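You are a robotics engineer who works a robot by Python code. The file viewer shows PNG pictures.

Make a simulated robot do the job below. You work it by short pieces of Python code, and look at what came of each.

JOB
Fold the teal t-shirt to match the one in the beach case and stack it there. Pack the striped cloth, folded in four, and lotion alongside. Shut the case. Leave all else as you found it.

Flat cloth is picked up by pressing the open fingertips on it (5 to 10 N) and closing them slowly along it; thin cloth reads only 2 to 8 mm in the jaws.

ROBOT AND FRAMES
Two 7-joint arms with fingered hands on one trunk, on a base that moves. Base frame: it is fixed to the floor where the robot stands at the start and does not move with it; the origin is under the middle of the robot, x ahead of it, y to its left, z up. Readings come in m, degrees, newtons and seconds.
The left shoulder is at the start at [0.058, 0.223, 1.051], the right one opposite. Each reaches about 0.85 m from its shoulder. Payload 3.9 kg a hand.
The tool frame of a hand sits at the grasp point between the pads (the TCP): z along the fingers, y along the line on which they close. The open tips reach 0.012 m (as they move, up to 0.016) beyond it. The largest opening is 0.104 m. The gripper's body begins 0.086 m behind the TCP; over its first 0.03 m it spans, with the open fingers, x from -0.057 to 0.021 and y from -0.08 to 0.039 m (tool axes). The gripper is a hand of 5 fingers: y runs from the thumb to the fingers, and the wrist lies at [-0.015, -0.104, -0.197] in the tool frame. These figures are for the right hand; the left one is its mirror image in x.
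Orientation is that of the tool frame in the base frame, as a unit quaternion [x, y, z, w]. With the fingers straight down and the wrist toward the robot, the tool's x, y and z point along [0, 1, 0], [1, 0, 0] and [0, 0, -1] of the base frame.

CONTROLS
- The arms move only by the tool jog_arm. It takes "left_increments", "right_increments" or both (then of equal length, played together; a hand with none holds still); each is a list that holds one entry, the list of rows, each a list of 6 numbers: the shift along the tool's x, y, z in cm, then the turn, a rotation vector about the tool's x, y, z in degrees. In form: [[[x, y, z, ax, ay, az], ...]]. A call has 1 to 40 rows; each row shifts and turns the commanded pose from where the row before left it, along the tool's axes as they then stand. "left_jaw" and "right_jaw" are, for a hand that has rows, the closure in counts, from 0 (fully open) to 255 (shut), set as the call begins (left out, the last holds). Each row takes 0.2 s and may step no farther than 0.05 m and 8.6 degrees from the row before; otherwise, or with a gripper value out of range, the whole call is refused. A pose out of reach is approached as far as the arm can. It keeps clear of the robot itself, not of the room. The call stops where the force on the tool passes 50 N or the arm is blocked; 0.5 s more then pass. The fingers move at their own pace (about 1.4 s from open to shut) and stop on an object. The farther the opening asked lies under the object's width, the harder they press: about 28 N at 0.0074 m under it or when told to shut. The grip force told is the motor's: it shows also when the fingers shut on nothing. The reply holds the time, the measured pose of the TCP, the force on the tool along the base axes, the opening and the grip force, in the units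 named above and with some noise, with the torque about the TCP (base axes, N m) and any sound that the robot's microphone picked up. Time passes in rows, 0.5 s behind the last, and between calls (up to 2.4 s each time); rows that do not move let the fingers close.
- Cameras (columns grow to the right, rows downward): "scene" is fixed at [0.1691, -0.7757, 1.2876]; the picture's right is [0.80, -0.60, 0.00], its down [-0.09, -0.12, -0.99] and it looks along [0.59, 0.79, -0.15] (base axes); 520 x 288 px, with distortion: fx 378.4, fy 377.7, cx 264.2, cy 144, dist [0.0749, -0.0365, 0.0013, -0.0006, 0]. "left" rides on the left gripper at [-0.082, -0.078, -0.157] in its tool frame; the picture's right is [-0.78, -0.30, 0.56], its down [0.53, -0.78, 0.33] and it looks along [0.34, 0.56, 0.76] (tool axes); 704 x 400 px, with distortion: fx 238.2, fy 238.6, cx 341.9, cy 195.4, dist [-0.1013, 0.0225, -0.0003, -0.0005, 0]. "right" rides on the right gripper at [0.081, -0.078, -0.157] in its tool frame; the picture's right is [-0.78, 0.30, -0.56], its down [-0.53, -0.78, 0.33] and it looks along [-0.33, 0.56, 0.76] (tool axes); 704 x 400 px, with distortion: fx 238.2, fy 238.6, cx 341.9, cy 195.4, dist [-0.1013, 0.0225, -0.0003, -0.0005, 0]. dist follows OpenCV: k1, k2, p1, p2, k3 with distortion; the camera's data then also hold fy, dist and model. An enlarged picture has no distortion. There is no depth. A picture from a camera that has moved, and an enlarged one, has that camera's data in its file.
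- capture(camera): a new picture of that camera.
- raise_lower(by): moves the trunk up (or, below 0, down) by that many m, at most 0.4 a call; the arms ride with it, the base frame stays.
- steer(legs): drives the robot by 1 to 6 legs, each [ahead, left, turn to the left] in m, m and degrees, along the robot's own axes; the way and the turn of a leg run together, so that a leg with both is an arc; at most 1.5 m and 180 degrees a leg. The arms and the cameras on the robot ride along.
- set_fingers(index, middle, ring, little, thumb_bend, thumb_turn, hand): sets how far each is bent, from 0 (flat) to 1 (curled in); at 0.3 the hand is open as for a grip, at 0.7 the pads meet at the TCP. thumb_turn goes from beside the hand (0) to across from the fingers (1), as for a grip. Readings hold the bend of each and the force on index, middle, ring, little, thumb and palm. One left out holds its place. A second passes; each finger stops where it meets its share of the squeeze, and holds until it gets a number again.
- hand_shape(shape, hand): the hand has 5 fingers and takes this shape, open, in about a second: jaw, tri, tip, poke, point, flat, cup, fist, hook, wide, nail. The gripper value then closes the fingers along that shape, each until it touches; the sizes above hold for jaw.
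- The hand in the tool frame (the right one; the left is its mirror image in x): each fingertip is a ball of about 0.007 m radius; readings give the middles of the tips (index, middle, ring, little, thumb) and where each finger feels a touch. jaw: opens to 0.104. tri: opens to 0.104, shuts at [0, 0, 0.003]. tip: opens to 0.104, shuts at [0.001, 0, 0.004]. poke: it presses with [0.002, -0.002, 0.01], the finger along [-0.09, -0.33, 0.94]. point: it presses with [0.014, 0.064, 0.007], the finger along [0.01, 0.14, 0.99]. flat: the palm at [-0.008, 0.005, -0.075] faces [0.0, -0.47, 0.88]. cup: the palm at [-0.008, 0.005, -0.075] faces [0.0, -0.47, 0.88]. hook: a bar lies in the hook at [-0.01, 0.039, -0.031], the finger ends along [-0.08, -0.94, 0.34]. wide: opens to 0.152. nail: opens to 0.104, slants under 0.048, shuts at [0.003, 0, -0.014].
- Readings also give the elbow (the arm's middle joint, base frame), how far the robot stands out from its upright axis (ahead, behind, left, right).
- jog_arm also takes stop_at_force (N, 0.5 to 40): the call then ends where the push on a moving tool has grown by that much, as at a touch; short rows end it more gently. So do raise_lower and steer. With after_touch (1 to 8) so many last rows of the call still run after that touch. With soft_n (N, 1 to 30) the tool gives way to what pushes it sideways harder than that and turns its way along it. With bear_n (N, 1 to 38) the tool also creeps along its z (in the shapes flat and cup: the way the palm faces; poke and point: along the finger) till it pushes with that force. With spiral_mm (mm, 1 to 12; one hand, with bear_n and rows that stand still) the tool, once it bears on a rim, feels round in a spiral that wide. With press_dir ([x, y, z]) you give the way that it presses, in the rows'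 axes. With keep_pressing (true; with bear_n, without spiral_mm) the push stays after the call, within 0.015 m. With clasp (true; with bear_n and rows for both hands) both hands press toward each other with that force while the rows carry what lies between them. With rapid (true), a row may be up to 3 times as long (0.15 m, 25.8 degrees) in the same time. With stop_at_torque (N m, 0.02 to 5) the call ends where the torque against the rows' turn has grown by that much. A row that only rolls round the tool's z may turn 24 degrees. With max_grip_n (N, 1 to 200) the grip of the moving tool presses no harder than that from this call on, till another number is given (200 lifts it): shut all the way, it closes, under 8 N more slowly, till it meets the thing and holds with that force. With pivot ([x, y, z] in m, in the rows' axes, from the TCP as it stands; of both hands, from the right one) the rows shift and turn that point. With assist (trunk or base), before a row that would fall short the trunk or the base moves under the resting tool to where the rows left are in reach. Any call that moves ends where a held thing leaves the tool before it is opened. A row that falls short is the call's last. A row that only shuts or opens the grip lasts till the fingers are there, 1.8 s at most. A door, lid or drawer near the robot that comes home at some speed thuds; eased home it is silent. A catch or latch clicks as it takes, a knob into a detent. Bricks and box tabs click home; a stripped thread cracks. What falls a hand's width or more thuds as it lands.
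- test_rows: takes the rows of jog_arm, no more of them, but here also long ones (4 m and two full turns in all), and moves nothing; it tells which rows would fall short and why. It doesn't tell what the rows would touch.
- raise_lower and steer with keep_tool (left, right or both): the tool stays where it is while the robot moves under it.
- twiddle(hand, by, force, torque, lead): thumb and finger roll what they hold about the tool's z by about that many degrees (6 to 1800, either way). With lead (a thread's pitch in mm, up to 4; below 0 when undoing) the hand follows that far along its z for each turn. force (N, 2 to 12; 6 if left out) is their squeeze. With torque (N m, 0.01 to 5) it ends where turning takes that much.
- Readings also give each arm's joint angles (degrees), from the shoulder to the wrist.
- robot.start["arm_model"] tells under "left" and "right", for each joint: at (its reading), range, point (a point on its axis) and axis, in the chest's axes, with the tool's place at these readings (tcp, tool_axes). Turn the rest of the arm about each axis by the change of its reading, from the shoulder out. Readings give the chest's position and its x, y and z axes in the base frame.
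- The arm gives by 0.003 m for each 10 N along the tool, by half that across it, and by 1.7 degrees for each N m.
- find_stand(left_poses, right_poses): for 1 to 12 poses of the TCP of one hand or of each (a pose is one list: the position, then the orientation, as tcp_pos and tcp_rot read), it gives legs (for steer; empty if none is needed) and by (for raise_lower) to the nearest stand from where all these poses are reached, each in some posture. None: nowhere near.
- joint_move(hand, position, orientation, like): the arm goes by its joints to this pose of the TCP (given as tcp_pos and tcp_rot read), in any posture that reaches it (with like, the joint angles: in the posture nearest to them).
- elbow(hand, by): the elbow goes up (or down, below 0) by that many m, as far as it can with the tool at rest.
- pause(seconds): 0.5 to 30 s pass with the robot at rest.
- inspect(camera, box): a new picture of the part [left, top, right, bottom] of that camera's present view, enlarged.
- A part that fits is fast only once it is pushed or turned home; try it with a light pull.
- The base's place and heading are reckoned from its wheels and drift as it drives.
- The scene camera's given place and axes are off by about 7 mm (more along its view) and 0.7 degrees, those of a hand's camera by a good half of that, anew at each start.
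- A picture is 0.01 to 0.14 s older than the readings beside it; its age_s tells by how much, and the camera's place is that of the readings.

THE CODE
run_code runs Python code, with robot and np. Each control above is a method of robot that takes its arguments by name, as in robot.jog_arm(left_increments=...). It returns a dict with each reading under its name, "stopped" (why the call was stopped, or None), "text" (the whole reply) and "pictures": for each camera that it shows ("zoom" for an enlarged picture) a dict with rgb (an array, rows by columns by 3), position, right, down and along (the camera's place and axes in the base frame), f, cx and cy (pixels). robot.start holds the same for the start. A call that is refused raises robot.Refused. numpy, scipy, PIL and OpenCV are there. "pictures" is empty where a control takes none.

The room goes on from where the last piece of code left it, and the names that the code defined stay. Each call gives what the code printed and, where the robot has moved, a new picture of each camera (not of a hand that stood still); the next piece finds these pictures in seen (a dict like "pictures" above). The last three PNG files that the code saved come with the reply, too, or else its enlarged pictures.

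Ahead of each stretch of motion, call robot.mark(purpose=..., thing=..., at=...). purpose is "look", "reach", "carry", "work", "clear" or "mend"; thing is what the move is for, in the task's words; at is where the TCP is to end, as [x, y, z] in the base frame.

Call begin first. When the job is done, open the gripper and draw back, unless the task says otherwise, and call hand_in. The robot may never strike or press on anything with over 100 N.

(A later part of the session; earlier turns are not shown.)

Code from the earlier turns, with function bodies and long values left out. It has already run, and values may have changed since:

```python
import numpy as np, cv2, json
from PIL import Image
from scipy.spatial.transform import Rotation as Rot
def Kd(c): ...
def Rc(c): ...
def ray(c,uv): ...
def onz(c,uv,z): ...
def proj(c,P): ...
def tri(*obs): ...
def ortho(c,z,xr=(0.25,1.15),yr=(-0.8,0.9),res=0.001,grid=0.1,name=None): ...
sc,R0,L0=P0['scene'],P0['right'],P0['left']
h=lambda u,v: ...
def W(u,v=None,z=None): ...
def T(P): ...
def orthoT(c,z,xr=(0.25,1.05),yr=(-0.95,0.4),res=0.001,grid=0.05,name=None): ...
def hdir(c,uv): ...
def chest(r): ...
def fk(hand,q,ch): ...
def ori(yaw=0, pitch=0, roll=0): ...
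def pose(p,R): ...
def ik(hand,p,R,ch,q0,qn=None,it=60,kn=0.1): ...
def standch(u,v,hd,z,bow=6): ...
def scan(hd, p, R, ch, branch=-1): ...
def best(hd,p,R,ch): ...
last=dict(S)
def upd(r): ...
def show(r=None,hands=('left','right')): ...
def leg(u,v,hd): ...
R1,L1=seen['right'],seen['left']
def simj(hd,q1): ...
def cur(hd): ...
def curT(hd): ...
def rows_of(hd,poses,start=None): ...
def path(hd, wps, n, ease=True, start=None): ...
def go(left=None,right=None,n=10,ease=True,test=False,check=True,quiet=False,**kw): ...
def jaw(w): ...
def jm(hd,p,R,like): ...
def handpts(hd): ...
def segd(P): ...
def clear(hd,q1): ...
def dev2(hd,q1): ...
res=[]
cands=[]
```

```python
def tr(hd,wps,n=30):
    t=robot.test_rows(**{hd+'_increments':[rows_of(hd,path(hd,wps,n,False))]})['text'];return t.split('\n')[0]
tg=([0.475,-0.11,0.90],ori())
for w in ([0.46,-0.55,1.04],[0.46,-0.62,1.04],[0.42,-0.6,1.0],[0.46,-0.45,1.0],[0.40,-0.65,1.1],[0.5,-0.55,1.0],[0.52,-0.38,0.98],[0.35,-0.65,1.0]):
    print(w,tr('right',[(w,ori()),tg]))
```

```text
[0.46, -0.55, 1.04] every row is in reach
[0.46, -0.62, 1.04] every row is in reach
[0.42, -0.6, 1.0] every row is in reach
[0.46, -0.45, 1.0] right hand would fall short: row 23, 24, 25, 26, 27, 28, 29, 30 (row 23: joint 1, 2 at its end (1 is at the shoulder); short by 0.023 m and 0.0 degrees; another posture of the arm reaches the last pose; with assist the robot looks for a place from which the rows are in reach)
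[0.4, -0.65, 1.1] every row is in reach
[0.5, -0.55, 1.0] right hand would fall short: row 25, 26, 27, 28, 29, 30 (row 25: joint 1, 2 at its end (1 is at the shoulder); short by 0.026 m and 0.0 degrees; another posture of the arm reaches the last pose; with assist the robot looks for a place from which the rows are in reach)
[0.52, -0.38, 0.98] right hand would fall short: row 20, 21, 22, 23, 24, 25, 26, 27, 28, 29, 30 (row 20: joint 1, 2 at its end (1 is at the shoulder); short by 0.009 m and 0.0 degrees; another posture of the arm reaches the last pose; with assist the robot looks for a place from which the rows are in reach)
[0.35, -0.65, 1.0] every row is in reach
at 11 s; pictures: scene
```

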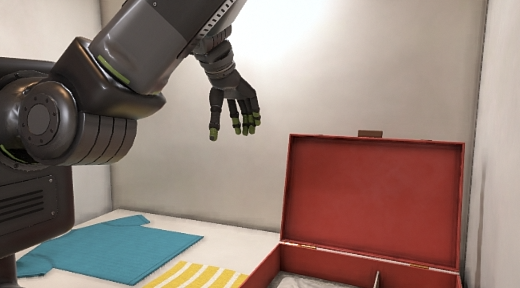

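```python
robot.mark(purpose='reach',thing='teal t-shirt, near hem corner',at=list(W(0.475,-0.11,0.83)))
print(tr('right',[([0.45,-0.56,1.05],ori()),([0.465,-0.3,0.99],ori()),([0.475,-0.11,0.89],ori())],36))
r=go(right=[([0.45,-0.56,1.05],ori())],n=10,right_jaw=jaw(0.048))
R2=r['pictures']['right'];print(r['stands out'])
print(tr('right',[([0.465,-0.3,0.99],ori()),([0.475,-0.11,0.89],ori())],16))
```

```text
every row is in reach
t 13.7 stopped None
  right [ 0.4521 -0.5597  1.0491] ypr [ 0.2 -0.1  0.2] F [-0.2  0.3  0.1] w 0.048 g 0.1 ff [0.0, 0.1, 0.1, 0.0, 0.1, 0.0] q [16, 107, -25, 127, -107, 43, -137] elb [ 0.09 -0.7   1.33]
Traceback (most recent call last):
  File "code23", line 5, in <module>
    R2=r['pictures']['right'];print(r['stands out'])
       ~~~~~~~~~~~~~^^^^^^^^^
KeyError: 'right'
at 14 s; pictures: scene, right
```

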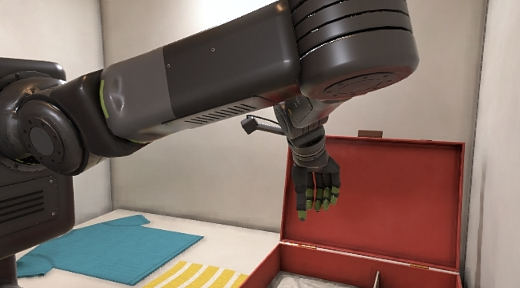

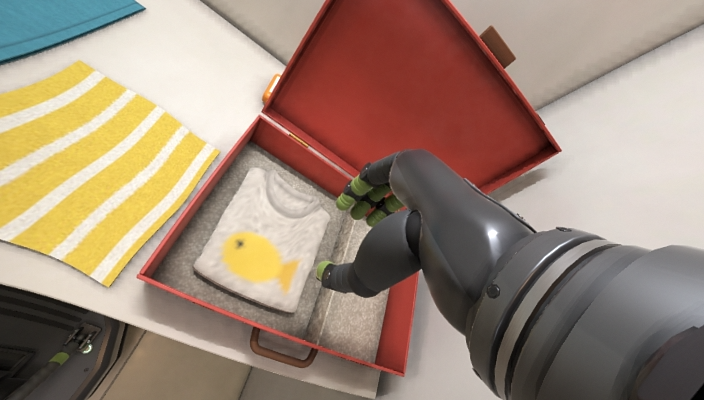

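```python
R2=seen['right']
print(tr('right',[([0.465,-0.3,0.99],ori()),([0.475,-0.11,0.89],ori())],16))
print('fish eye',tri((R2,(240,243)),(R1,(296.5,293.5))),T(tri((R2,(240,243)),(R1,(296.5,293.5)))[0]))
print('case FL top',T(tri((R2,(137,276)),(R1,(240,325)))[0]),'FR top',T(tri((R2,(405,376)),(R1,(410,382)))[0]),'BL top',T(tri((R2,(260,114)),(R1,(307,198)),(L1,(590,144)))[0]))
orthoT(R2,0.845,xr=(0.3,0.72),yr=(-0.88,-0.38),res=0.0005,name='a.png');
```

```text
every row is in reach
fish eye (array([ 0.6662, -0.2111,  0.8126]), [0.0015, 0.0015]) [ 0.4714 -0.5159  0.8126]
case FL top [ 0.3717 -0.426   0.8266] FR top [ 0.3781 -0.7826  0.9357] BL top [ 0.6516 -0.4271  0.8836]
at 14 s; pictures: scene, a.png
```

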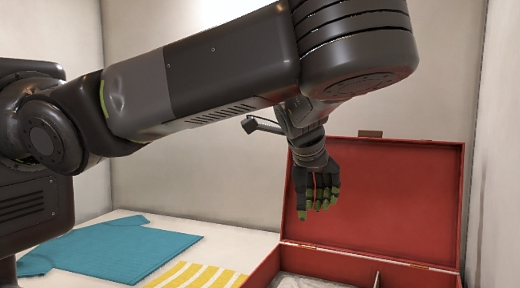

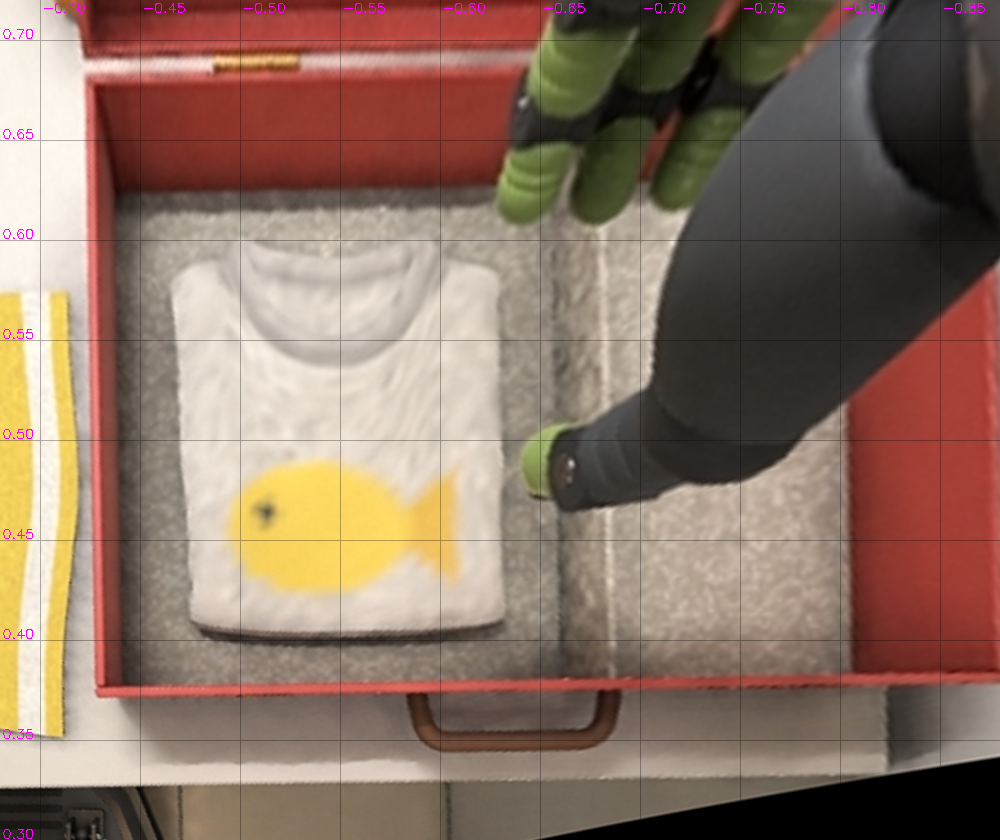

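```python
r=go(right=[([0.465,-0.3,0.99],ori()),([0.473,-0.108,0.875],ori())],left=[([0.395,0.176,0.875],ori())],n=14,left_jaw=jaw(0.06))
print(last['left_fingertips'],last['right_fingertips'])
def cap(c): return robot.capture(camera=c)['pictures'][c]
def tips(hd):
    p,R=cur(hd);return T(p+np.array(last[hd+'_fingertips'])@R.T)
def orthoM(c,z,xr,yr,res=0.0005,grid=0.05,marks=()):
    im=orthoT(c,z,xr,yr,res,grid)
    for m in marks: cv2.circle(im,(int(round((yr[1]-m[1])/res)),int(round((xr[1]-m[0])/res))),max(2,int(0.004/res)),(255,0,0),1)
    return im
L3,R3=cap('left'),cap('right')
mk=list(tips('left'))+list(tips('right'))
a=orthoM(L3,0.822,(0.3,0.8),(-0.2,0.35),0.0007,marks=mk);b=orthoM(R3,0.822,(0.3,0.8),(-0.2,0.35),0.0007,marks=mk)
Image.fromarray(np.hstack([a,b])).save('a.png')
```

```text
t 17.7 stopped None
  left [0.3946 0.1762 0.8748] ypr [-0.  -0.2  0. ] F [0.4 0.3 0.3] w 0.0606 g 0.1 ff [0.1, 0.1, 0.1, 0.2, 0.0, 0.1] q [-17, 18, 21, 132, 27, -82, -2] elb [0.02 0.17 0.94]
  right [ 0.4754 -0.1082  0.8743] ypr [-0.3  0.2 -0.3] F [ 0.5 -0.7 -0.4] w 0.048 g 0.1 ff [0.0, 0.0, 0.1, 0.0, 0.0, 0.0] q [65, 11, -96, 105, -154, 91, -82] elb [ 0.39 -0.42  1.1 ]
[[-0.0058, 0.0371, 0.0033], [0.0113, 0.0366, 0.0042], [0.0267, 0.0374, 0.0], [0.0427, 0.0388, -0.0127], [0.0004, -0.0376, 0.0032]] [[0.0063, 0.0314, 0.0036], [-0.0106, 0.0314, 0.0036], [-0.0272, 0.0326, -0.0006], [-0.0419, 0.0346, -0.0117], [0.0003, -0.0318, 0.0028]]
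at 18 s; pictures: scene, right, left, a.png
```

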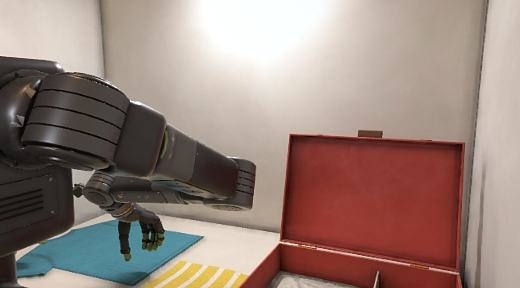

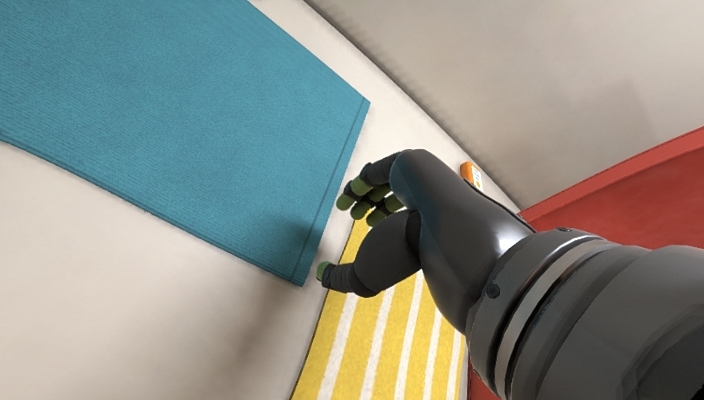

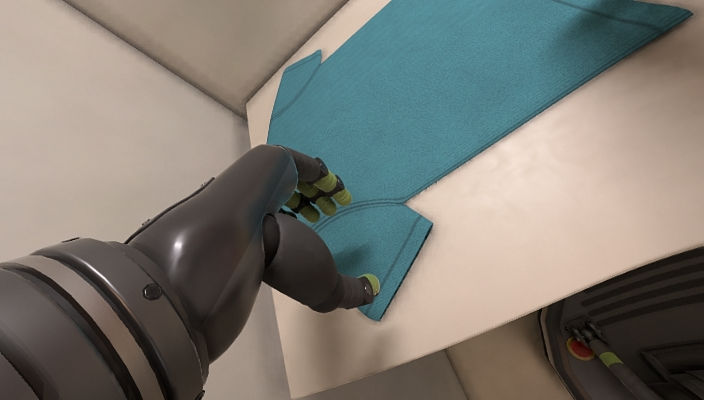

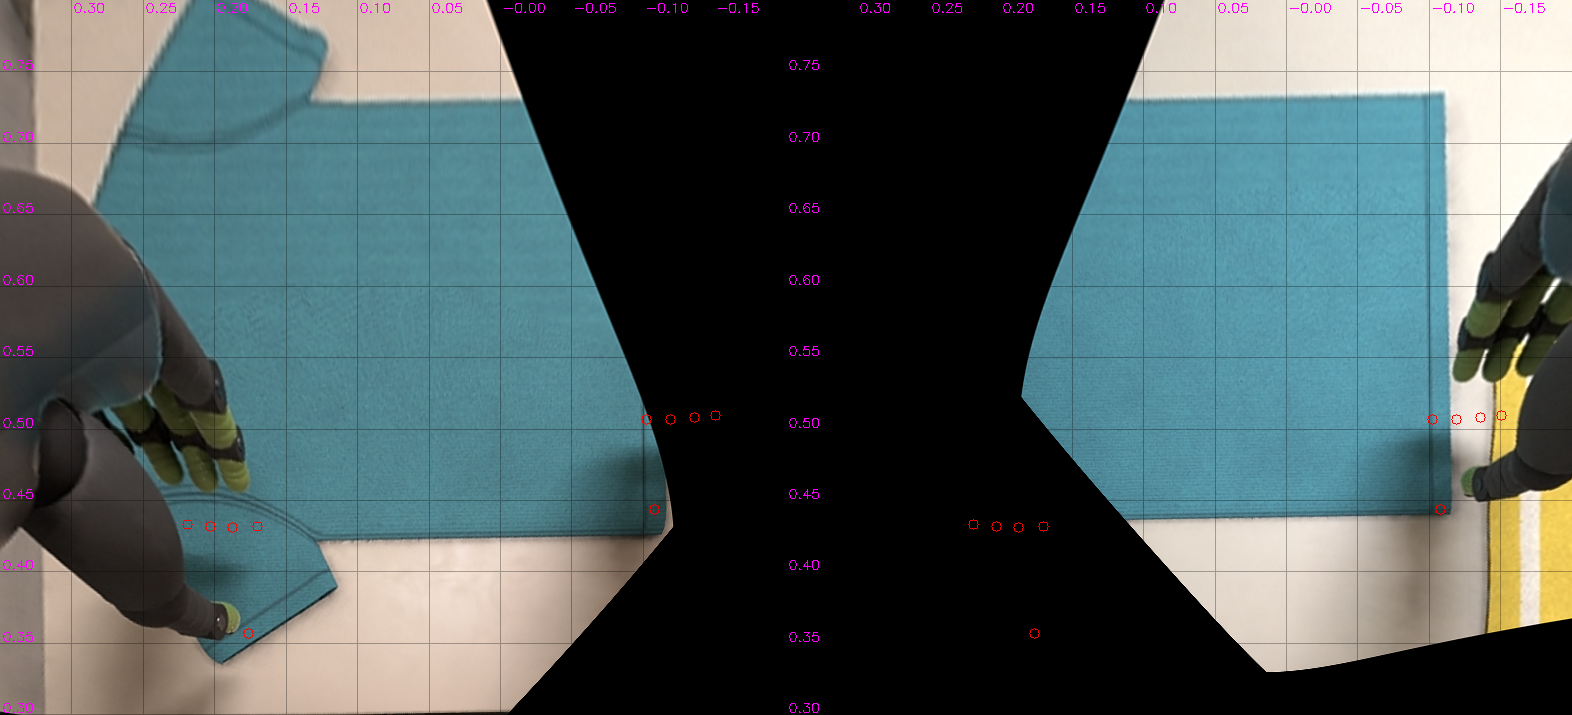

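```python
def tt(*o):
    P,e=tri(*o);return T(P),e
print('hem near',tt((R3,(303,286.5)),(L3,(693,13))),tt((R3,(303,286.5)),(L3,(693,13)),(R1,(111,215)),(L1,(495,345))))
print('hem far',tt((R3,(370,101.5)),(R1,(213,107)),(L1,(412,201))))
print('near armpit',tt((L3,(406,202)),(L1,(378,388))))
for z in(0.80,0.805,0.81,0.815):
    print(z,T(onz(R3,(303,286.5),z)),T(onz(L3,(693,13),z)),T(onz(R1,(111,215),z)),T(onz(L1,(495,345),z)),'far',T(onz(R3,(370,101.5),z)),T(onz(R1,(213,107),z)),T(onz(L1,(412,201),z)))
for hd,c in(('left',L3),('right',R3)):
    im=cv2.resize(c['rgb'],None,fx=4,fy=4,interpolation=cv2.INTER_CUBIC)
    for t,uv in zip(tips(hd),proj(c,W(tips(hd)))):
        d=np.linalg.norm(W(t)-c['position']);cv2.circle(im,(int(uv[0]*4+1.5),int(uv[1]*4+1.5)),int(4*238*0.007/d),(255,0,0),1)
    Image.fromarray(im[600:1350,1050:1750]).save(hd+'.png')
```

```text
hem near (array([ 0.4393, -0.1249,  0.8073]), [0.0055, 0.0055]) (array([ 0.442 , -0.1275,  0.8041]), [0.0048, 0.0066, 0.0047, 0.0019])
hem far (array([ 0.7747, -0.1202,  0.7981]), [0.0011, 0.0024, 0.0024])
near armpit (array([0.4312, 0.1292, 0.8016]), [0.0008, 0.0008])
0.8 [ 0.4457 -0.1253  0.8   ] [ 0.4384 -0.1349  0.8   ] [ 0.4472 -0.1259  0.8   ] [ 0.4396 -0.1275  0.8   ] far [ 0.7714 -0.1182  0.8   ] [ 0.7763 -0.1206  0.8   ] [ 0.7712 -0.1212  0.8   ]
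0.805 [ 0.4446 -0.1231  0.805 ] [ 0.4358 -0.1299  0.805 ] [ 0.4466 -0.1275  0.805 ] [ 0.4403 -0.1281  0.805 ] far [ 0.7633 -0.1163  0.805 ] [ 0.7727 -0.1223  0.805 ] [ 0.7688 -0.1218  0.805 ]
0.81 [ 0.4436 -0.121   0.81  ] [ 0.4332 -0.125   0.81  ] [ 0.446  -0.1291  0.81  ] [ 0.4409 -0.1287  0.81  ] far [ 0.7552 -0.1143  0.81  ] [ 0.769  -0.1239  0.81  ] [ 0.7665 -0.1225  0.81  ]
0.815 [ 0.4425 -0.1189  0.815 ] [ 0.4306 -0.12    0.815 ] [ 0.4453 -0.1307  0.815 ] [ 0.4416 -0.1292  0.815 ] far [ 0.7471 -0.1123  0.815 ] [ 0.7654 -0.1256  0.815 ] [ 0.7641 -0.1231  0.815 ]
at 18 s; pictures: left.png, right.png
```

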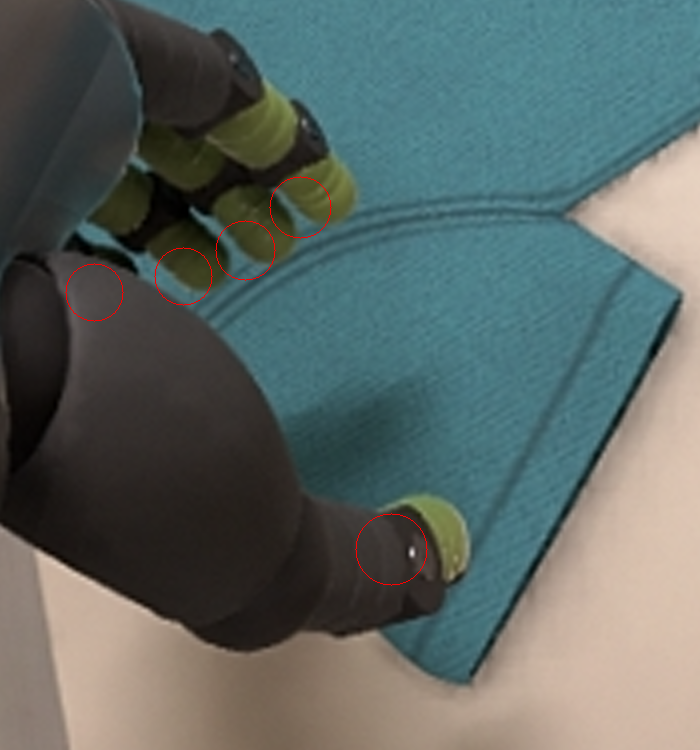

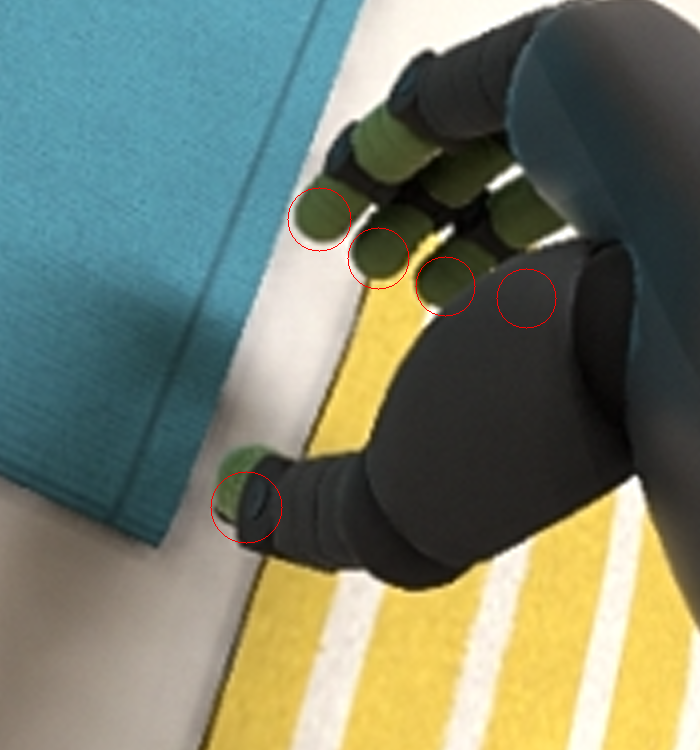

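```python
from scipy.optimize import least_squares
g=lambda x,y:((x+1050-1.5)/4,(y+600-1.5)/4)
views={'R0':(R0,'right',0),'L0':(L0,'left',0),'R1':(R1,'right',1),'L1':(L1,'left',1),'R2':(R2,'right',1),'R3':(R3,'right',1),'L3':(L3,'left',1),'S':(sc,'scene',0)}
feat={
 'hemN':{'R0':h(216,322),'L0':h(874,631),'R1':(111,215),'L1':(495,345.5),'R2':(145,9),'R3':g(160,547),'L3':(693,13),'S':h(266,569)},
 'hemF':{'R0':h(274,81),'L0':h(668,469),'R1':(213,107),'L1':(412,201),'R3':(370,101.5),'S':h(407,472)},
 'cFL':{'R0':h(281,204),'L0':h(779,519),'R1':(179,166),'L1':(468,261),'R2':(80,60.5),'S':h(360,522)},
 'cFR':{'R0':h(504,251),'L0':h(887,343),'R1':(276,223),'L1':(593,196),'R2':(219,151)},
 'cNL':{'R0':h(232,422),'L0':h(988,680),'R1':(82,274)},
 'cNR':{'R0':h(501,434),'L0':h(1132,448),'R1':(220,331),'R2':(108,287)},
 'pitN':{'L1':(378,388),'L3':g(568,215),'S':h(106,536)},
 'pitF':{'L0':h(575,620),'R1':(113,40),'L3':(321,62)},
 'eye':{'R0':h(591,345),'L0':h(1049,289),'R1':(296.5,293.5),'R2':(240,243)},
 'lidTR':{'R0':h(893,107),'R2':(562,151),'S':h(930,286)},
 'lidTL':{'L0':h(636,88),'R1':(400,101),'S':h(581,268)},
 'BL':{'R0':h(539,186),'L0':h(838,279),'R1':(307,198),'L1':(590,144),'R2':(260,114),'S':h(559,486)},
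}
tipobs=[('L3',W(tips('left')[0]),g(328,195)),('L3',W(tips('left')[1]),g(266,236)),('L3',W(tips('left')[2]),g(202,264)),('R3',W(tips('right')[0]),g(323,213)),('R3',W(tips('right')[1]),g(380,254)),('R3',W(tips('right')[2]),g(446,281))]
def corr(c,x,odo=None):
    c=dict(c);R=Rc(c).T
    p=np.array(c['position'])+R@x[:3];R=R@Rot.from_rotvec(x[3:6]).as_matrix()
    if odo is not None:
        Q=Rot.from_euler('z',odo[2]).as_matrix();p=Q@p+[odo[0],odo[1],0];R=Q@R
    c['position']=p;c['right'],c['down'],c['along']=R.T;return c
names=list(feat)
P_init=np.array([tri(*[(views[k][0],uv) for k,uv in feat[n].items()])[0] for n in names])
def camx(x,k):
    c,w,st=views[k];i={'left':0,'right':6,'scene':12}[w];return corr(c,x[i:i+6],x[18:21] if st==0 else None)
def resid(x):
    cs={k:camx(x,k) for k in views};P=x[21:].reshape(-1,3);o=[]
    for n,p in zip(names,P):
        for k,uv in feat[n].items(): o+=list(proj(cs[k],p)[0]-uv)
    for k,p,uv in tipobs: o+=list((proj(cs[k],p)[0]-uv)/1.0)
    o+=list(x[:21]/np.r_[[.003]*3,[.005]*3,[.003]*3,[.005]*3,[.007]*3,[.01]*3,.02,.02,.03])
    return np.array(o)
sol=least_squares(resid,np.r_[np.zeros(21),P_init.ravel()],loss='soft_l1')
X=sol.x;print(X[:18].reshape(3,6).round(4),X[18:21].round(4),np.sqrt(np.mean(sol.fun**2)))
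for n,p in zip(names,X[21:].reshape(-1,3)): print(n,T(p))
CAL={'left':X[0:6].copy(),'right':X[6:12].copy(),'scene':X[12:18].copy()};ODO=X[18:21].copy()
def cap(c):
    p=robot.capture(camera=c)['pictures'][c];return corr(p,CAL[c],ODO if c=='scene' else None)
def zoom(c,box):
    p=robot.inspect(camera=c,box=box)['pictures']['zoom'];return corr(p,CAL[c],ODO if c=='scene' else None)
L3c,R3c=corr(L3,CAL['left']),corr(R3,CAL['right'])
a=orthoM(L3c,0.805,(0.3,0.87),(-0.2,0.35),0.0007,marks=mk);b=orthoM(R3c,0.805,(0.3,0.87),(-0.2,0.35),0.0007,marks=mk)
Image.fromarray(np.hstack([a,b])).save('a.png')
```

```text
[[-0.0049  0.0018  0.0075 -0.0074 -0.0018 -0.0061]
 [ 0.0011  0.0025 -0.0055  0.0072 -0.0088 -0.0073]
 [ 0.0043  0.0027 -0.002  -0.0017  0.0021 -0.0066]] [ 0.0014 -0.0026  0.0073] 22.79798029019348
hemN [ 0.4435 -0.1251  0.7975]
hemF [ 0.771  -0.113   0.8003]
cFL [ 0.5921 -0.1525  0.7997]
cFR [ 0.5945 -0.3988  0.8012]
cNL [ 0.3399 -0.1529  0.8037]
cNR [ 0.3426 -0.4004  0.7994]
pitN [0.4328 0.1387 0.7985]
pitF [0.7644 0.1457 0.8024]
eye [ 0.4681 -0.5135  0.8158]
lidTR [ 0.744  -0.8396  1.1584]
lidTL [ 0.7454 -0.4182  1.1557]
BL [ 0.6563 -0.423   0.8744]
at 18 s; pictures: a.png
```

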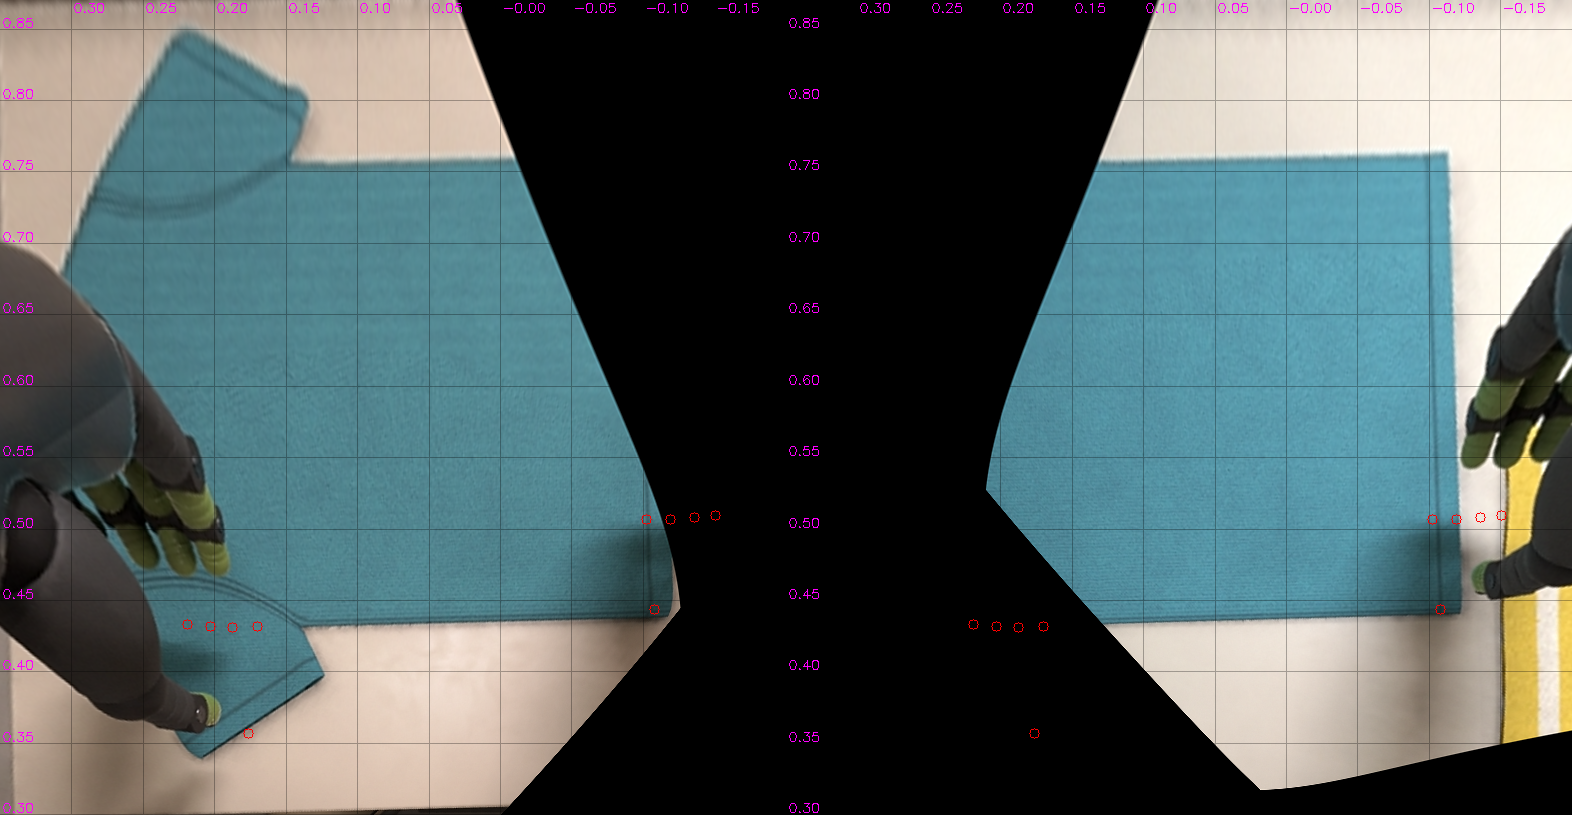

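```python
cs={k:camx(X,k) for k in views}
for n,p in zip(names,X[21:].reshape(-1,3)):
    for k,uv in list(feat[n].items()):
        e=proj(cs[k],p)[0]-uv
        if np.linalg.norm(e)>1.5: print(n,k,e.round(1))
        if np.linalg.norm(e)>5: del feat[n][k]
for k,p,uv in tipobs: print(k,(proj(cs[k],p)[0]-uv).round(1))
sol=least_squares(resid,X,loss='soft_l1');X=sol.x
print(X[:18].reshape(3,6).round(4),X[18:21].round(4),np.sqrt(np.mean(sol.fun**2)))
for n,p in zip(names,X[21:].reshape(-1,3)): print(n,T(p))
CAL={'left':X[0:6].copy(),'right':X[6:12].copy(),'scene':X[12:18].copy()};ODO=X[18:21].copy()
cs={k:camx(X,k) for k in views}
for nm,uv in (('cuff tip',g(470,682)),('cuff in',g(682,295)),('pit',g(568,215))): print(nm,T(onz(cs['L3'],uv,0.802)))
print('neck',[T(onz(cs['L1'],uv,0.802)) for uv in((295,314),(304,358))],'far sleeve',[T(onz(cs['R1'],uv,0.802)) for uv in((131,37),(113,40))],T(onz(cs['L0'],h(523,616),0.802)))
print('model',[T(onz(cs['R2'],uv,0.817)) for uv in((250,168),(331,215),(294,313),(194,268),(271,170))])
```

```text
hemN R0 [ 2.3 -0.9]
hemN R1 [ 3.8 -0. ]
hemN L1 [ 1.7 -2.3]
hemN R2 [-258.4   80.2]
hemN S [0.9 1.3]
L3 [-0.8 -0.4]
L3 [0.3 0.4]
L3 [0.1 0.1]
R3 [0.  0.4]
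R3 [-0.  -0.1]
R3 [-0.1 -0. ]
[[-0.0051  0.0021  0.0059 -0.0044 -0.0009 -0.0058]
 [ 0.0001  0.0018 -0.0061  0.0038 -0.0049 -0.0035]
 [ 0.0032  0.0006 -0.0045 -0.0028  0.0047 -0.0057]] [ 0.0008 -0.      0.0058] 0.505898472320275
hemN [ 0.441  -0.1228  0.8026]
hemF [ 0.7718 -0.1147  0.8005]
cFL [ 0.5932 -0.1535  0.7999]
cFR [ 0.594  -0.3998  0.8026]
cNL [ 0.3409 -0.1525  0.8046]
cNR [ 0.3426 -0.3999  0.7991]
pitN [0.4327 0.1381 0.7994]
pitF [0.7675 0.1443 0.8021]
eye [ 0.4675 -0.5136  0.8163]
lidTR [ 0.7415 -0.8408  1.1595]
lidTL [ 0.7453 -0.4189  1.1565]
BL [ 0.6555 -0.4241  0.8757]
cuff tip [0.3393 0.2101 0.802 ]
cuff in [0.398  0.1231 0.802 ]
pit [0.4316 0.1381 0.802 ]
neck [array([0.6518, 0.3225, 0.802 ]), array([0.5371, 0.3217, 0.802 ])] far sleeve [array([0.804 , 0.1315, 0.802 ]), array([0.7665, 0.1427, 0.802 ])] [0.8581 0.2219 0.802 ]
model [array([ 0.5908, -0.4608,  0.817 ]), array([ 0.6013, -0.6393,  0.817 ]), array([ 0.4087, -0.6431,  0.817 ]), array([ 0.4062, -0.4759,  0.817 ]), array([ 0.6116, -0.4933,  0.817 ])]
at 18 s; pictures: none, as the robot has not moved
```

```python
ZT=0.80
robot.mark(purpose='reach',thing='teal t-shirt, near sleeve and hem corner',at=list(W(0.394,0.196,0.813)))
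go(left=[([0.394,0.196,0.85],ori()),([0.394,0.196,0.826],ori())],right=[([0.4745,-0.100,0.85],ori()),([0.4745,-0.100,0.826],ori())],n=5)
def rel(left=None,right=None,**kw):
    # lists of table-frame shifts
    a={}
    for hd,x in(('left',left),('right',right)):
        if x is not None:
            R=cur(hd)[1];a[hd+'_increments']=[[[float(t) for t in np.r_[100*R.T@W(d),0,0,0]] for d in x]]
    r=upd(robot.jog_arm(**a,**kw));show(hands=[k[:-11] for k in a]);return r
Z0=[[0,0,0]]
r=rel(left=Z0*8,right=Z0*8,bear_n=6);print(r['text'])
```

```text
t 19.1 stopped None
  left [0.3945 0.1952 0.8264] ypr [-0.1 -0.1 -0.1] F [0.3 1.  0.3] w 0.0606 g 0.1 ff [0.0, 0.1, 0.1, 0.0, 0.1, 0.1] q [-20, 17, 21, 124, 28, -72, -7] elb [0.   0.16 0.94]
  right [ 0.4737 -0.1001  0.8248] ypr [-0.3 -0.1  0.1] F [-0.   0.9 -1. ] w 0.048 g 0.0 ff [0.0, 0.0, 0.0, 0.0, 0.1, 0.0] q [61, 9, -100, 98, -158, 86, -81] elb [ 0.37 -0.41  1.08]
t 21.0 stopped None
  left [0.3957 0.1956 0.8138] ypr [-0.1  0.4  0.1] F [-1.  -0.5  6.1] w 0.0602 g 0.1 ff [0.0, 0.1, 0.0, 0.0, 0.0, 0.0] q [-20, 16, 20, 122, 28, -69, -8] elb [-0.    0.16  0.94]
  right [ 0.4749 -0.0999  0.8121] ypr [-0.2  0.4  0.2] F [ 0.3 -0.6  7. ] w 0.048 g 0.0 ff [0.0, 0.0, 0.0, 0.0, 0.1, 0.1] q [60, 8, -101, 96, -159, 84, -80] elb [ 0.37 -0.41  1.08]
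t: 21.0
left_tcp_pos: [0.2449, 0.3672, 0.8138]
left_tcp_rot: [0.501, 0.866, 0.003, 0.001]
left_force: [-0.6, -0.9, 6.1]
left_mean force: [-0.45, 0.02, 1.96]
left_torque: [0.03, 0.03, 0.0]
left_width: 0.0602
left_gripper_force: 0.1
left_shape: jaw
left_bend: [0.47, 0.47, 0.47, 0.48, 0.47, 0.99]
left_finger forces: [0.0, 0.1, 0.0, 0.0, 0.0, 0.0]
left_fingertips: [[-0.0058, 0.0371, 0.0033], [0.0113, 0.0366, 0.0042], [0.0267, 0.0374, 0.0], [0.0427, 0.0388, -0.0127], [-0.0001, -0.0396, 0.0027]]
left_joint angles: [-20.3, 16.4, 20.5, 122.4, 27.8, -69.4, -8.3]
left_elbow: [-0.0824, 0.1406, 0.9431]
right_tcp_pos: [0.4612, 0.1509, 0.8121]
right_tcp_rot: [0.501, 0.865, 0.004, 0.0]
right_force: [0.6, -0.4, 7.0]
right_mean force: [0.24, -0.13, 2.1]
right_torque: [0.0, -0.16, 0.03]
right_width: 0.048
right_gripper_force: 0.0
right_shape: jaw
right_bend: [0.52, 0.52, 0.51, 0.51, 0.52, 1.0]
right_finger forces: [0.0, 0.0, 0.0, 0.0, 0.1, 0.1]
right_fingertips: [[0.0063, 0.0314, 0.0036], [-0.0106, 0.0314, 0.0036], [-0.0272, 0.0326, -0.0006], [-0.0419, 0.0346, -0.0117], [0.0003, -0.0318, 0.0028]]
right_joint angles: [60.2, 8.4, -101.1, 96.4, -159.4, 84.1, -80.1]
right_elbow: [0.5302, -0.1688, 1.0769]
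left joints allow a turn about the tool's z of: [220.0, -40.0]
right joints allow a turn about the tool's z of: [100.0, -80.0]
trunk travel left (down, up): [-0.355, 0.036]
robot x, y, heading: [0.1516, -0.0993, 30.0]
stands out: [0.459, 0.331, 0.419, 0.307]
chest position: [0.1254, -0.1123, 1.2417]
chest axes: [[0.8656, 0.5007, -0.0044], [-0.5008, 0.8656, -0.0007], [0.0034, 0.0028, 1.0]]
at 21 s; pictures: scene, right, left
```

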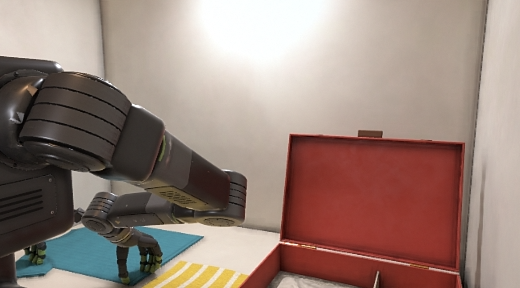

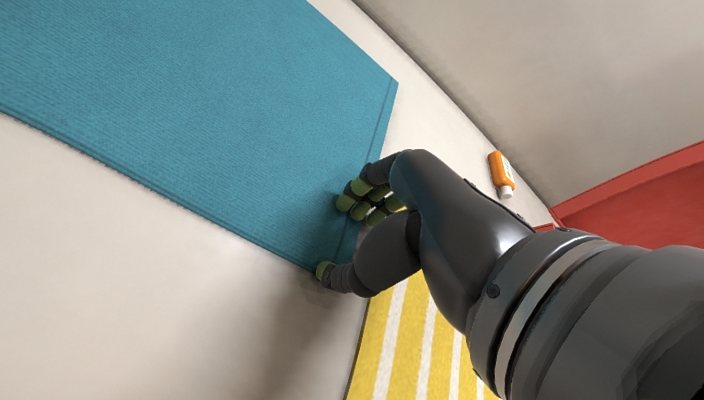

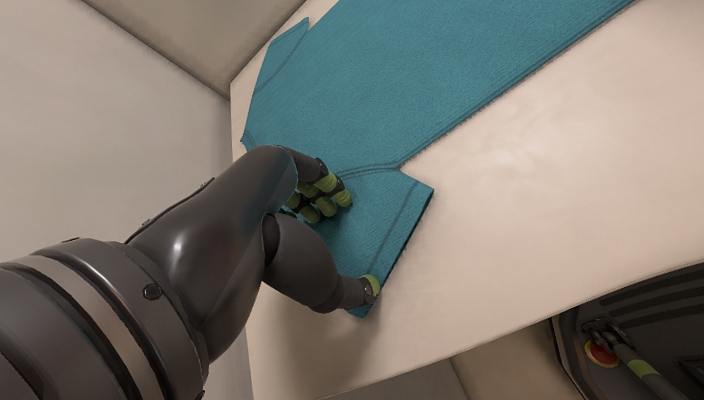

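```python
zoom('right',[270,160,430,310]);zoom('left',[270,160,450,330]);zoom('scene',[90,225,200,288]);
```

```text
at 21 s; pictures: 077_zoom.png, 078_zoom.png, 079_zoom.png
```

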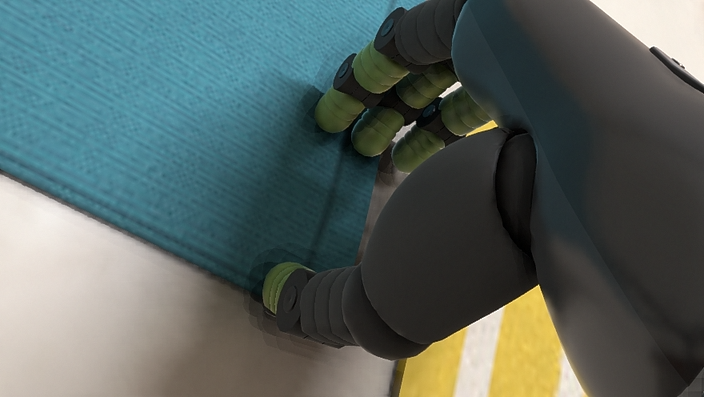

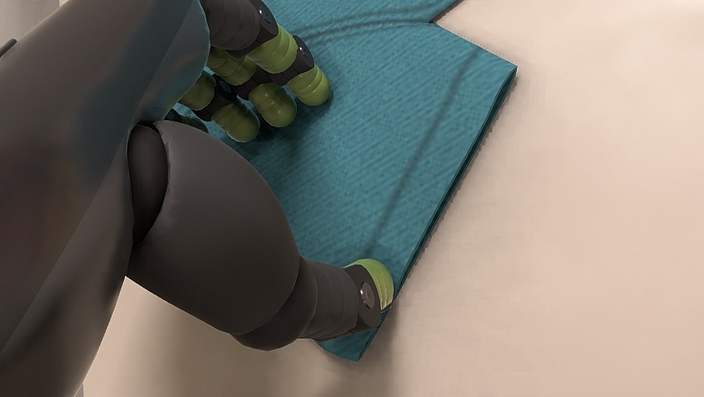

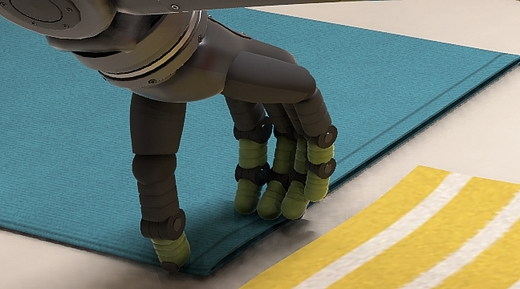

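```python
robot.mark(purpose='work',thing='teal t-shirt, pinch up the near side',at=list(W(0.42,0.196,0.813)))
for k in (1,2):
    rel(left=[[0.007,0,0]],right=[[0.0055,0,0]],left_jaw=jaw(0.06-0.015*k),right_jaw=jaw(0.048-0.012*k),bear_n=6)
zoom('right',[270,160,430,310]);zoom('left',[270,160,450,330]);zoom('scene',[90,225,200,288]);
```

```text
t 21.9 stopped None
  left [0.4022 0.1946 0.8127] ypr [-0.1  0.2  0.1] F [ 1.  -0.   4.8] w 0.0468 g 22.9 ff [0.0, 0.0, 0.0, 0.0, 0.0, 0.0] q [-19, 17, 20, 122, 27, -70, -8] elb [0.01 0.16 0.94]
  right [ 0.4796 -0.1015  0.8125] ypr [-0.3  0.4  0.2] F [1.3 0.2 3.5] w 0.0325 g 18.6 ff [0.1, 0.1, 0.1, 0.1, 0.1, 0.0] q [60, 8, -101, 96, -159, 83, -81] elb [ 0.37 -0.41  1.07]
t 22.7 stopped None
  left [0.4084 0.1963 0.8115] ypr [ 0.1  0.4 -0. ] F [1.1 0.5 4.6] w 0.0182 g 5.3 ff [0.0, 0.1, 0.0, 0.0, 0.1, 0.0] q [-18, 17, 19, 120, 27, -70, -8] elb [0.01 0.16 0.94]
  right [ 0.4841 -0.0997  0.8118] ypr [-0.2  0.3  0.4] F [-0.8  0.4  6.3] w 0.0158 g 3.6 ff [0.0, 0.0, 0.0, 0.0, 0.1, 0.1] q [61, 8, -101, 95, -159, 82, -81] elb [ 0.37 -0.41  1.08]
at 23 s; pictures: scene, right, left, 082_zoom.png, 083_zoom.png, 084_zoom.png
```

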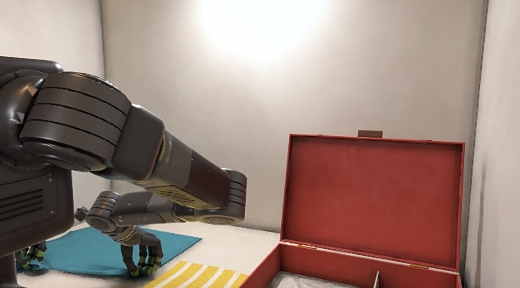

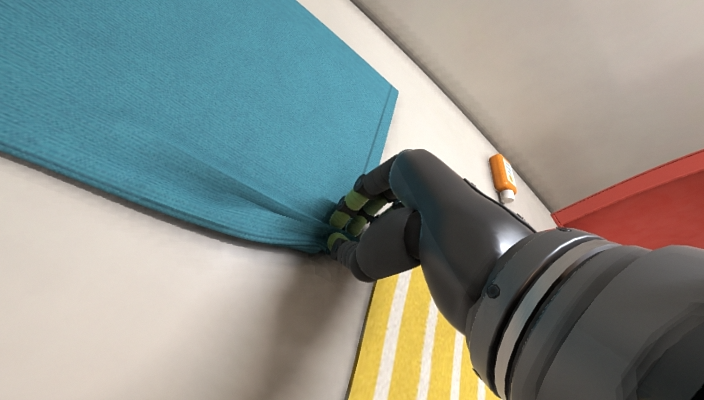

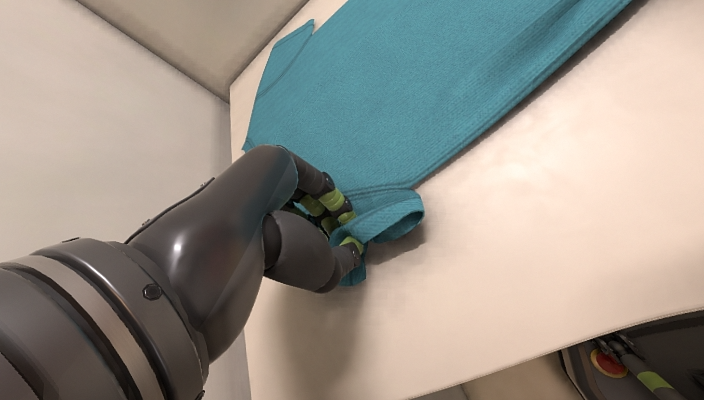

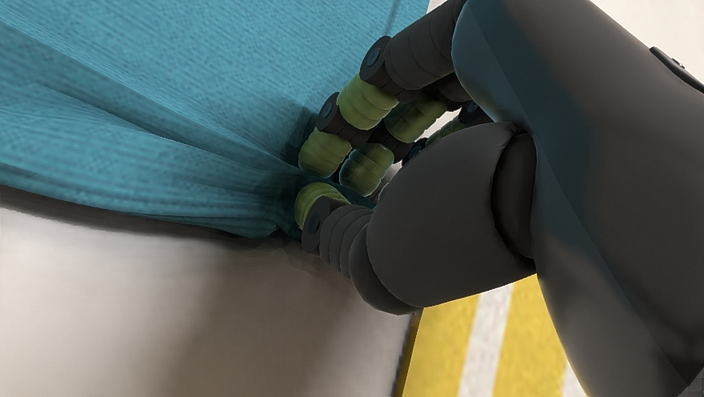

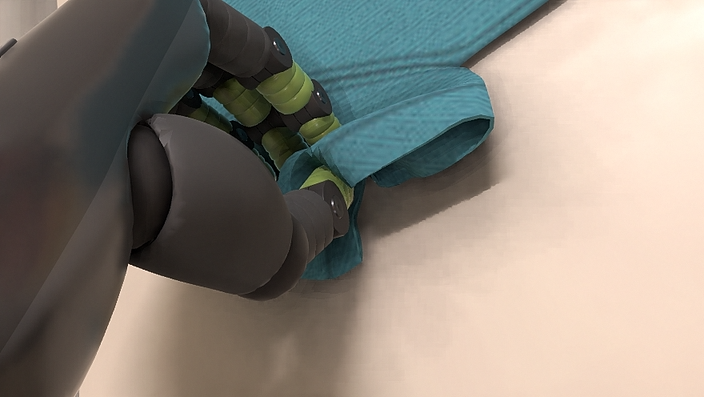

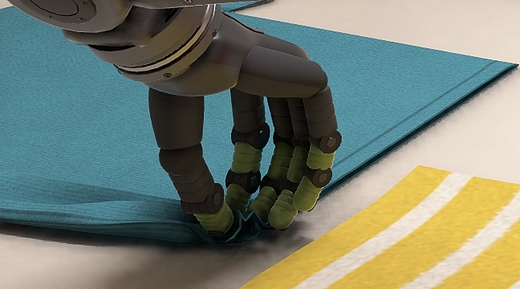

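```python
rel(left=[[0.004,0,0],[0,0,0],[0,0,0]],right=[[0.003,0,0],[0,0,0],[0,0,0]],left_jaw=255,right_jaw=255,bear_n=5)
print(last['left_fingertips'],last['right_fingertips'])
robot.mark(purpose='work',thing='teal t-shirt, fold the near side in',at=list(W(0.61,0.196,0.83)))
go(left=[([0.416,0.196,0.83],ori()),([0.435,0.196,0.865],ori())],right=[([0.488,-0.10,0.823],ori()),([0.495,-0.10,0.84],ori())],n=5)
zoom('right',[200,120,430,310]);zoom('left',[270,140,500,330]);zoom('scene',[0,200,210,288]);
```

```text
t 25.2 stopped None
  left [0.413  0.1955 0.8134] ypr [-0.   0.4  0.1] F [0.3 1.2 5.3] w 0.0045 g 28.3 ff [0.0, 0.0, 0.0, 0.0, 0.0, 0.0] q [-17, 17, 19, 120, 27, -70, -8] elb [0.02 0.16 0.94]
  right [ 0.4872 -0.1005  0.8129] ypr [-0.2  0.2  0.3] F [-0.7 -1.9  5.6] w 0.0065 g 27.8 ff [0.1, 0.0, 0.0, 0.1, 0.0, 0.0] q [61, 8, -101, 94, -158, 82, -82] elb [ 0.37 -0.41  1.08]
[[-0.0092, 0.0085, 0.0028], [0.0104, 0.0059, 0.0016], [0.0266, 0.0041, -0.0006], [0.041, 0.0055, -0.013], [-0.0018, -0.0064, 0.0012]] [[0.0095, 0.0089, 0.0023], [-0.011, 0.0104, 0.003], [-0.0266, 0.0057, 0.0], [-0.0432, 0.0078, -0.0114], [0.0019, -0.0037, 0.0006]]
t 26.9 stopped None
  left [0.4352 0.1966 0.8607] ypr [-0.1 -0.2 -0.4] F [ 0.3 -0.4 -0.1] w 0.0 g 28.2 ff [0.0, 0.0, 0.0, 0.0, 0.1, 0.0] q [-10, 21, 19, 123, 29, -80, -4] elb [0.06 0.18 0.94]
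  right [ 0.4948 -0.099   0.8372] ypr [ 0.4 -0.2 -0.1] F [ 0.4  0.7 -0.5] w 0.0001 g 27.8 ff [0.0, 0.0, 0.1, 0.0, 0.0, 0.0] q [64, 9, -99, 96, -155, 84, -83] elb [ 0.38 -0.41  1.09]
at 27 s; pictures: scene, right, left, 089_zoom.png, 090_zoom.png, 091_zoom.png
```

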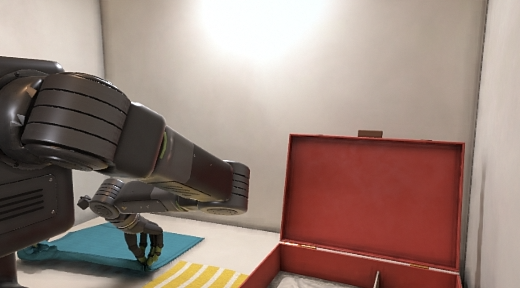

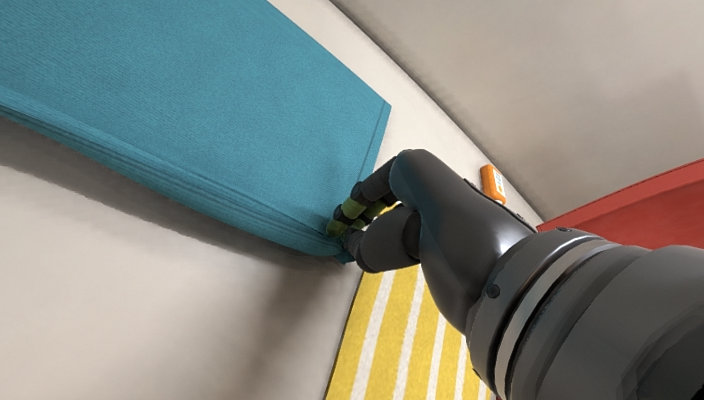

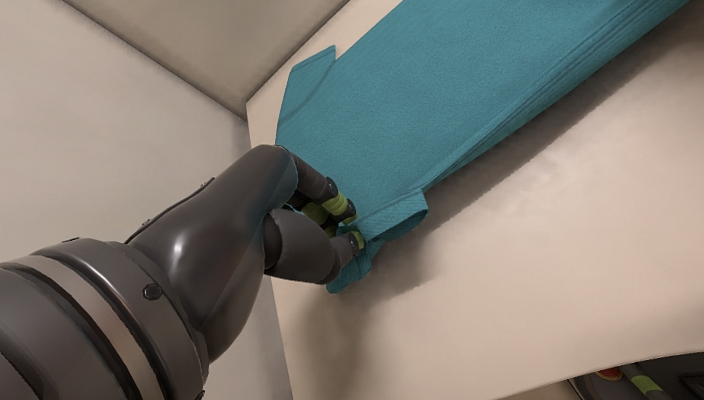

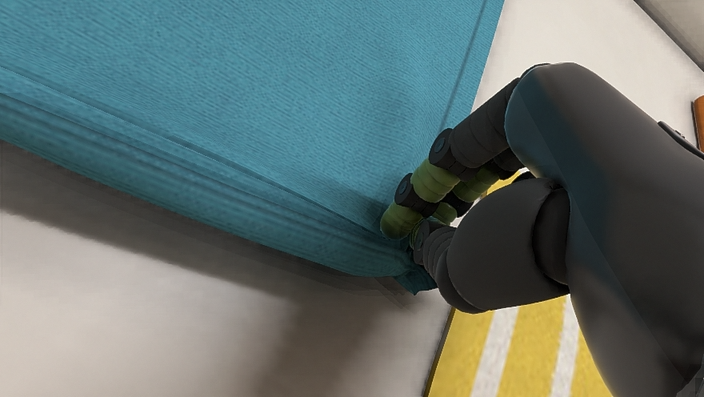

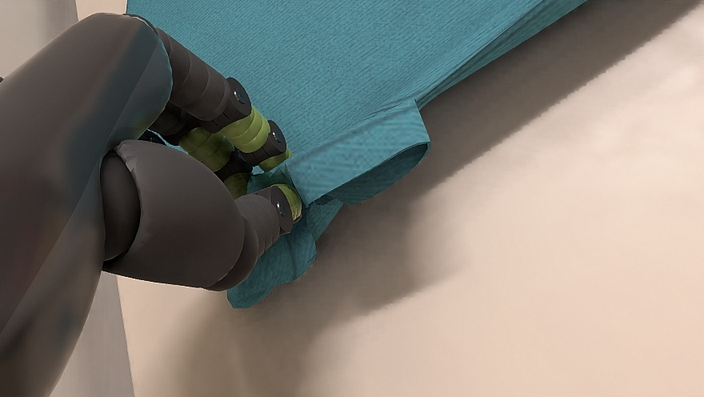

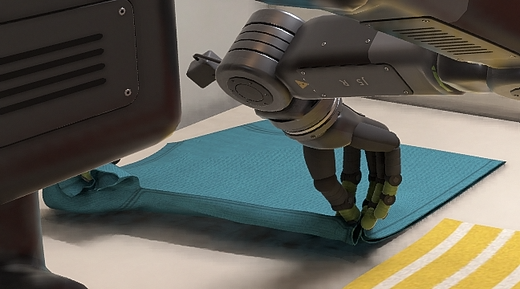

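```python
def both(z=0.803,xr=(0.35,0.88),yr=(-0.2,0.35),res=0.0007,name='a.png',cams=('left','right')):
    global CL
    CL={c:cap(c) for c in cams}
    mk=list(tips('left'))+list(tips('right'))
    Image.fromarray(np.hstack([orthoM(CL[c],z,xr,yr,res,marks=mk) for c in cams])).save(name)
both()
s=cap('scene');Image.fromarray(orthoM(s,0.803,(0.35,0.88),(-0.2,0.35),0.0007)).save('b.png')
print(last['left_fingertips'],last['right_fingertips'])
```

```text
[[-0.0072, 0.0097, 0.0055], [0.011, 0.0042, 0.0014], [0.0276, 0.0017, -0.0002], [0.042, 0.0025, -0.013], [-0.002, -0.003, 0.001]] [[0.0054, 0.0019, 0.0018], [-0.012, 0.0128, 0.0055], [-0.0264, 0.0018, 0.0008], [-0.0424, 0.0043, -0.0119], [-0.0073, 0.0043, -0.0029]]
at 27 s; pictures: a.png, b.png
```

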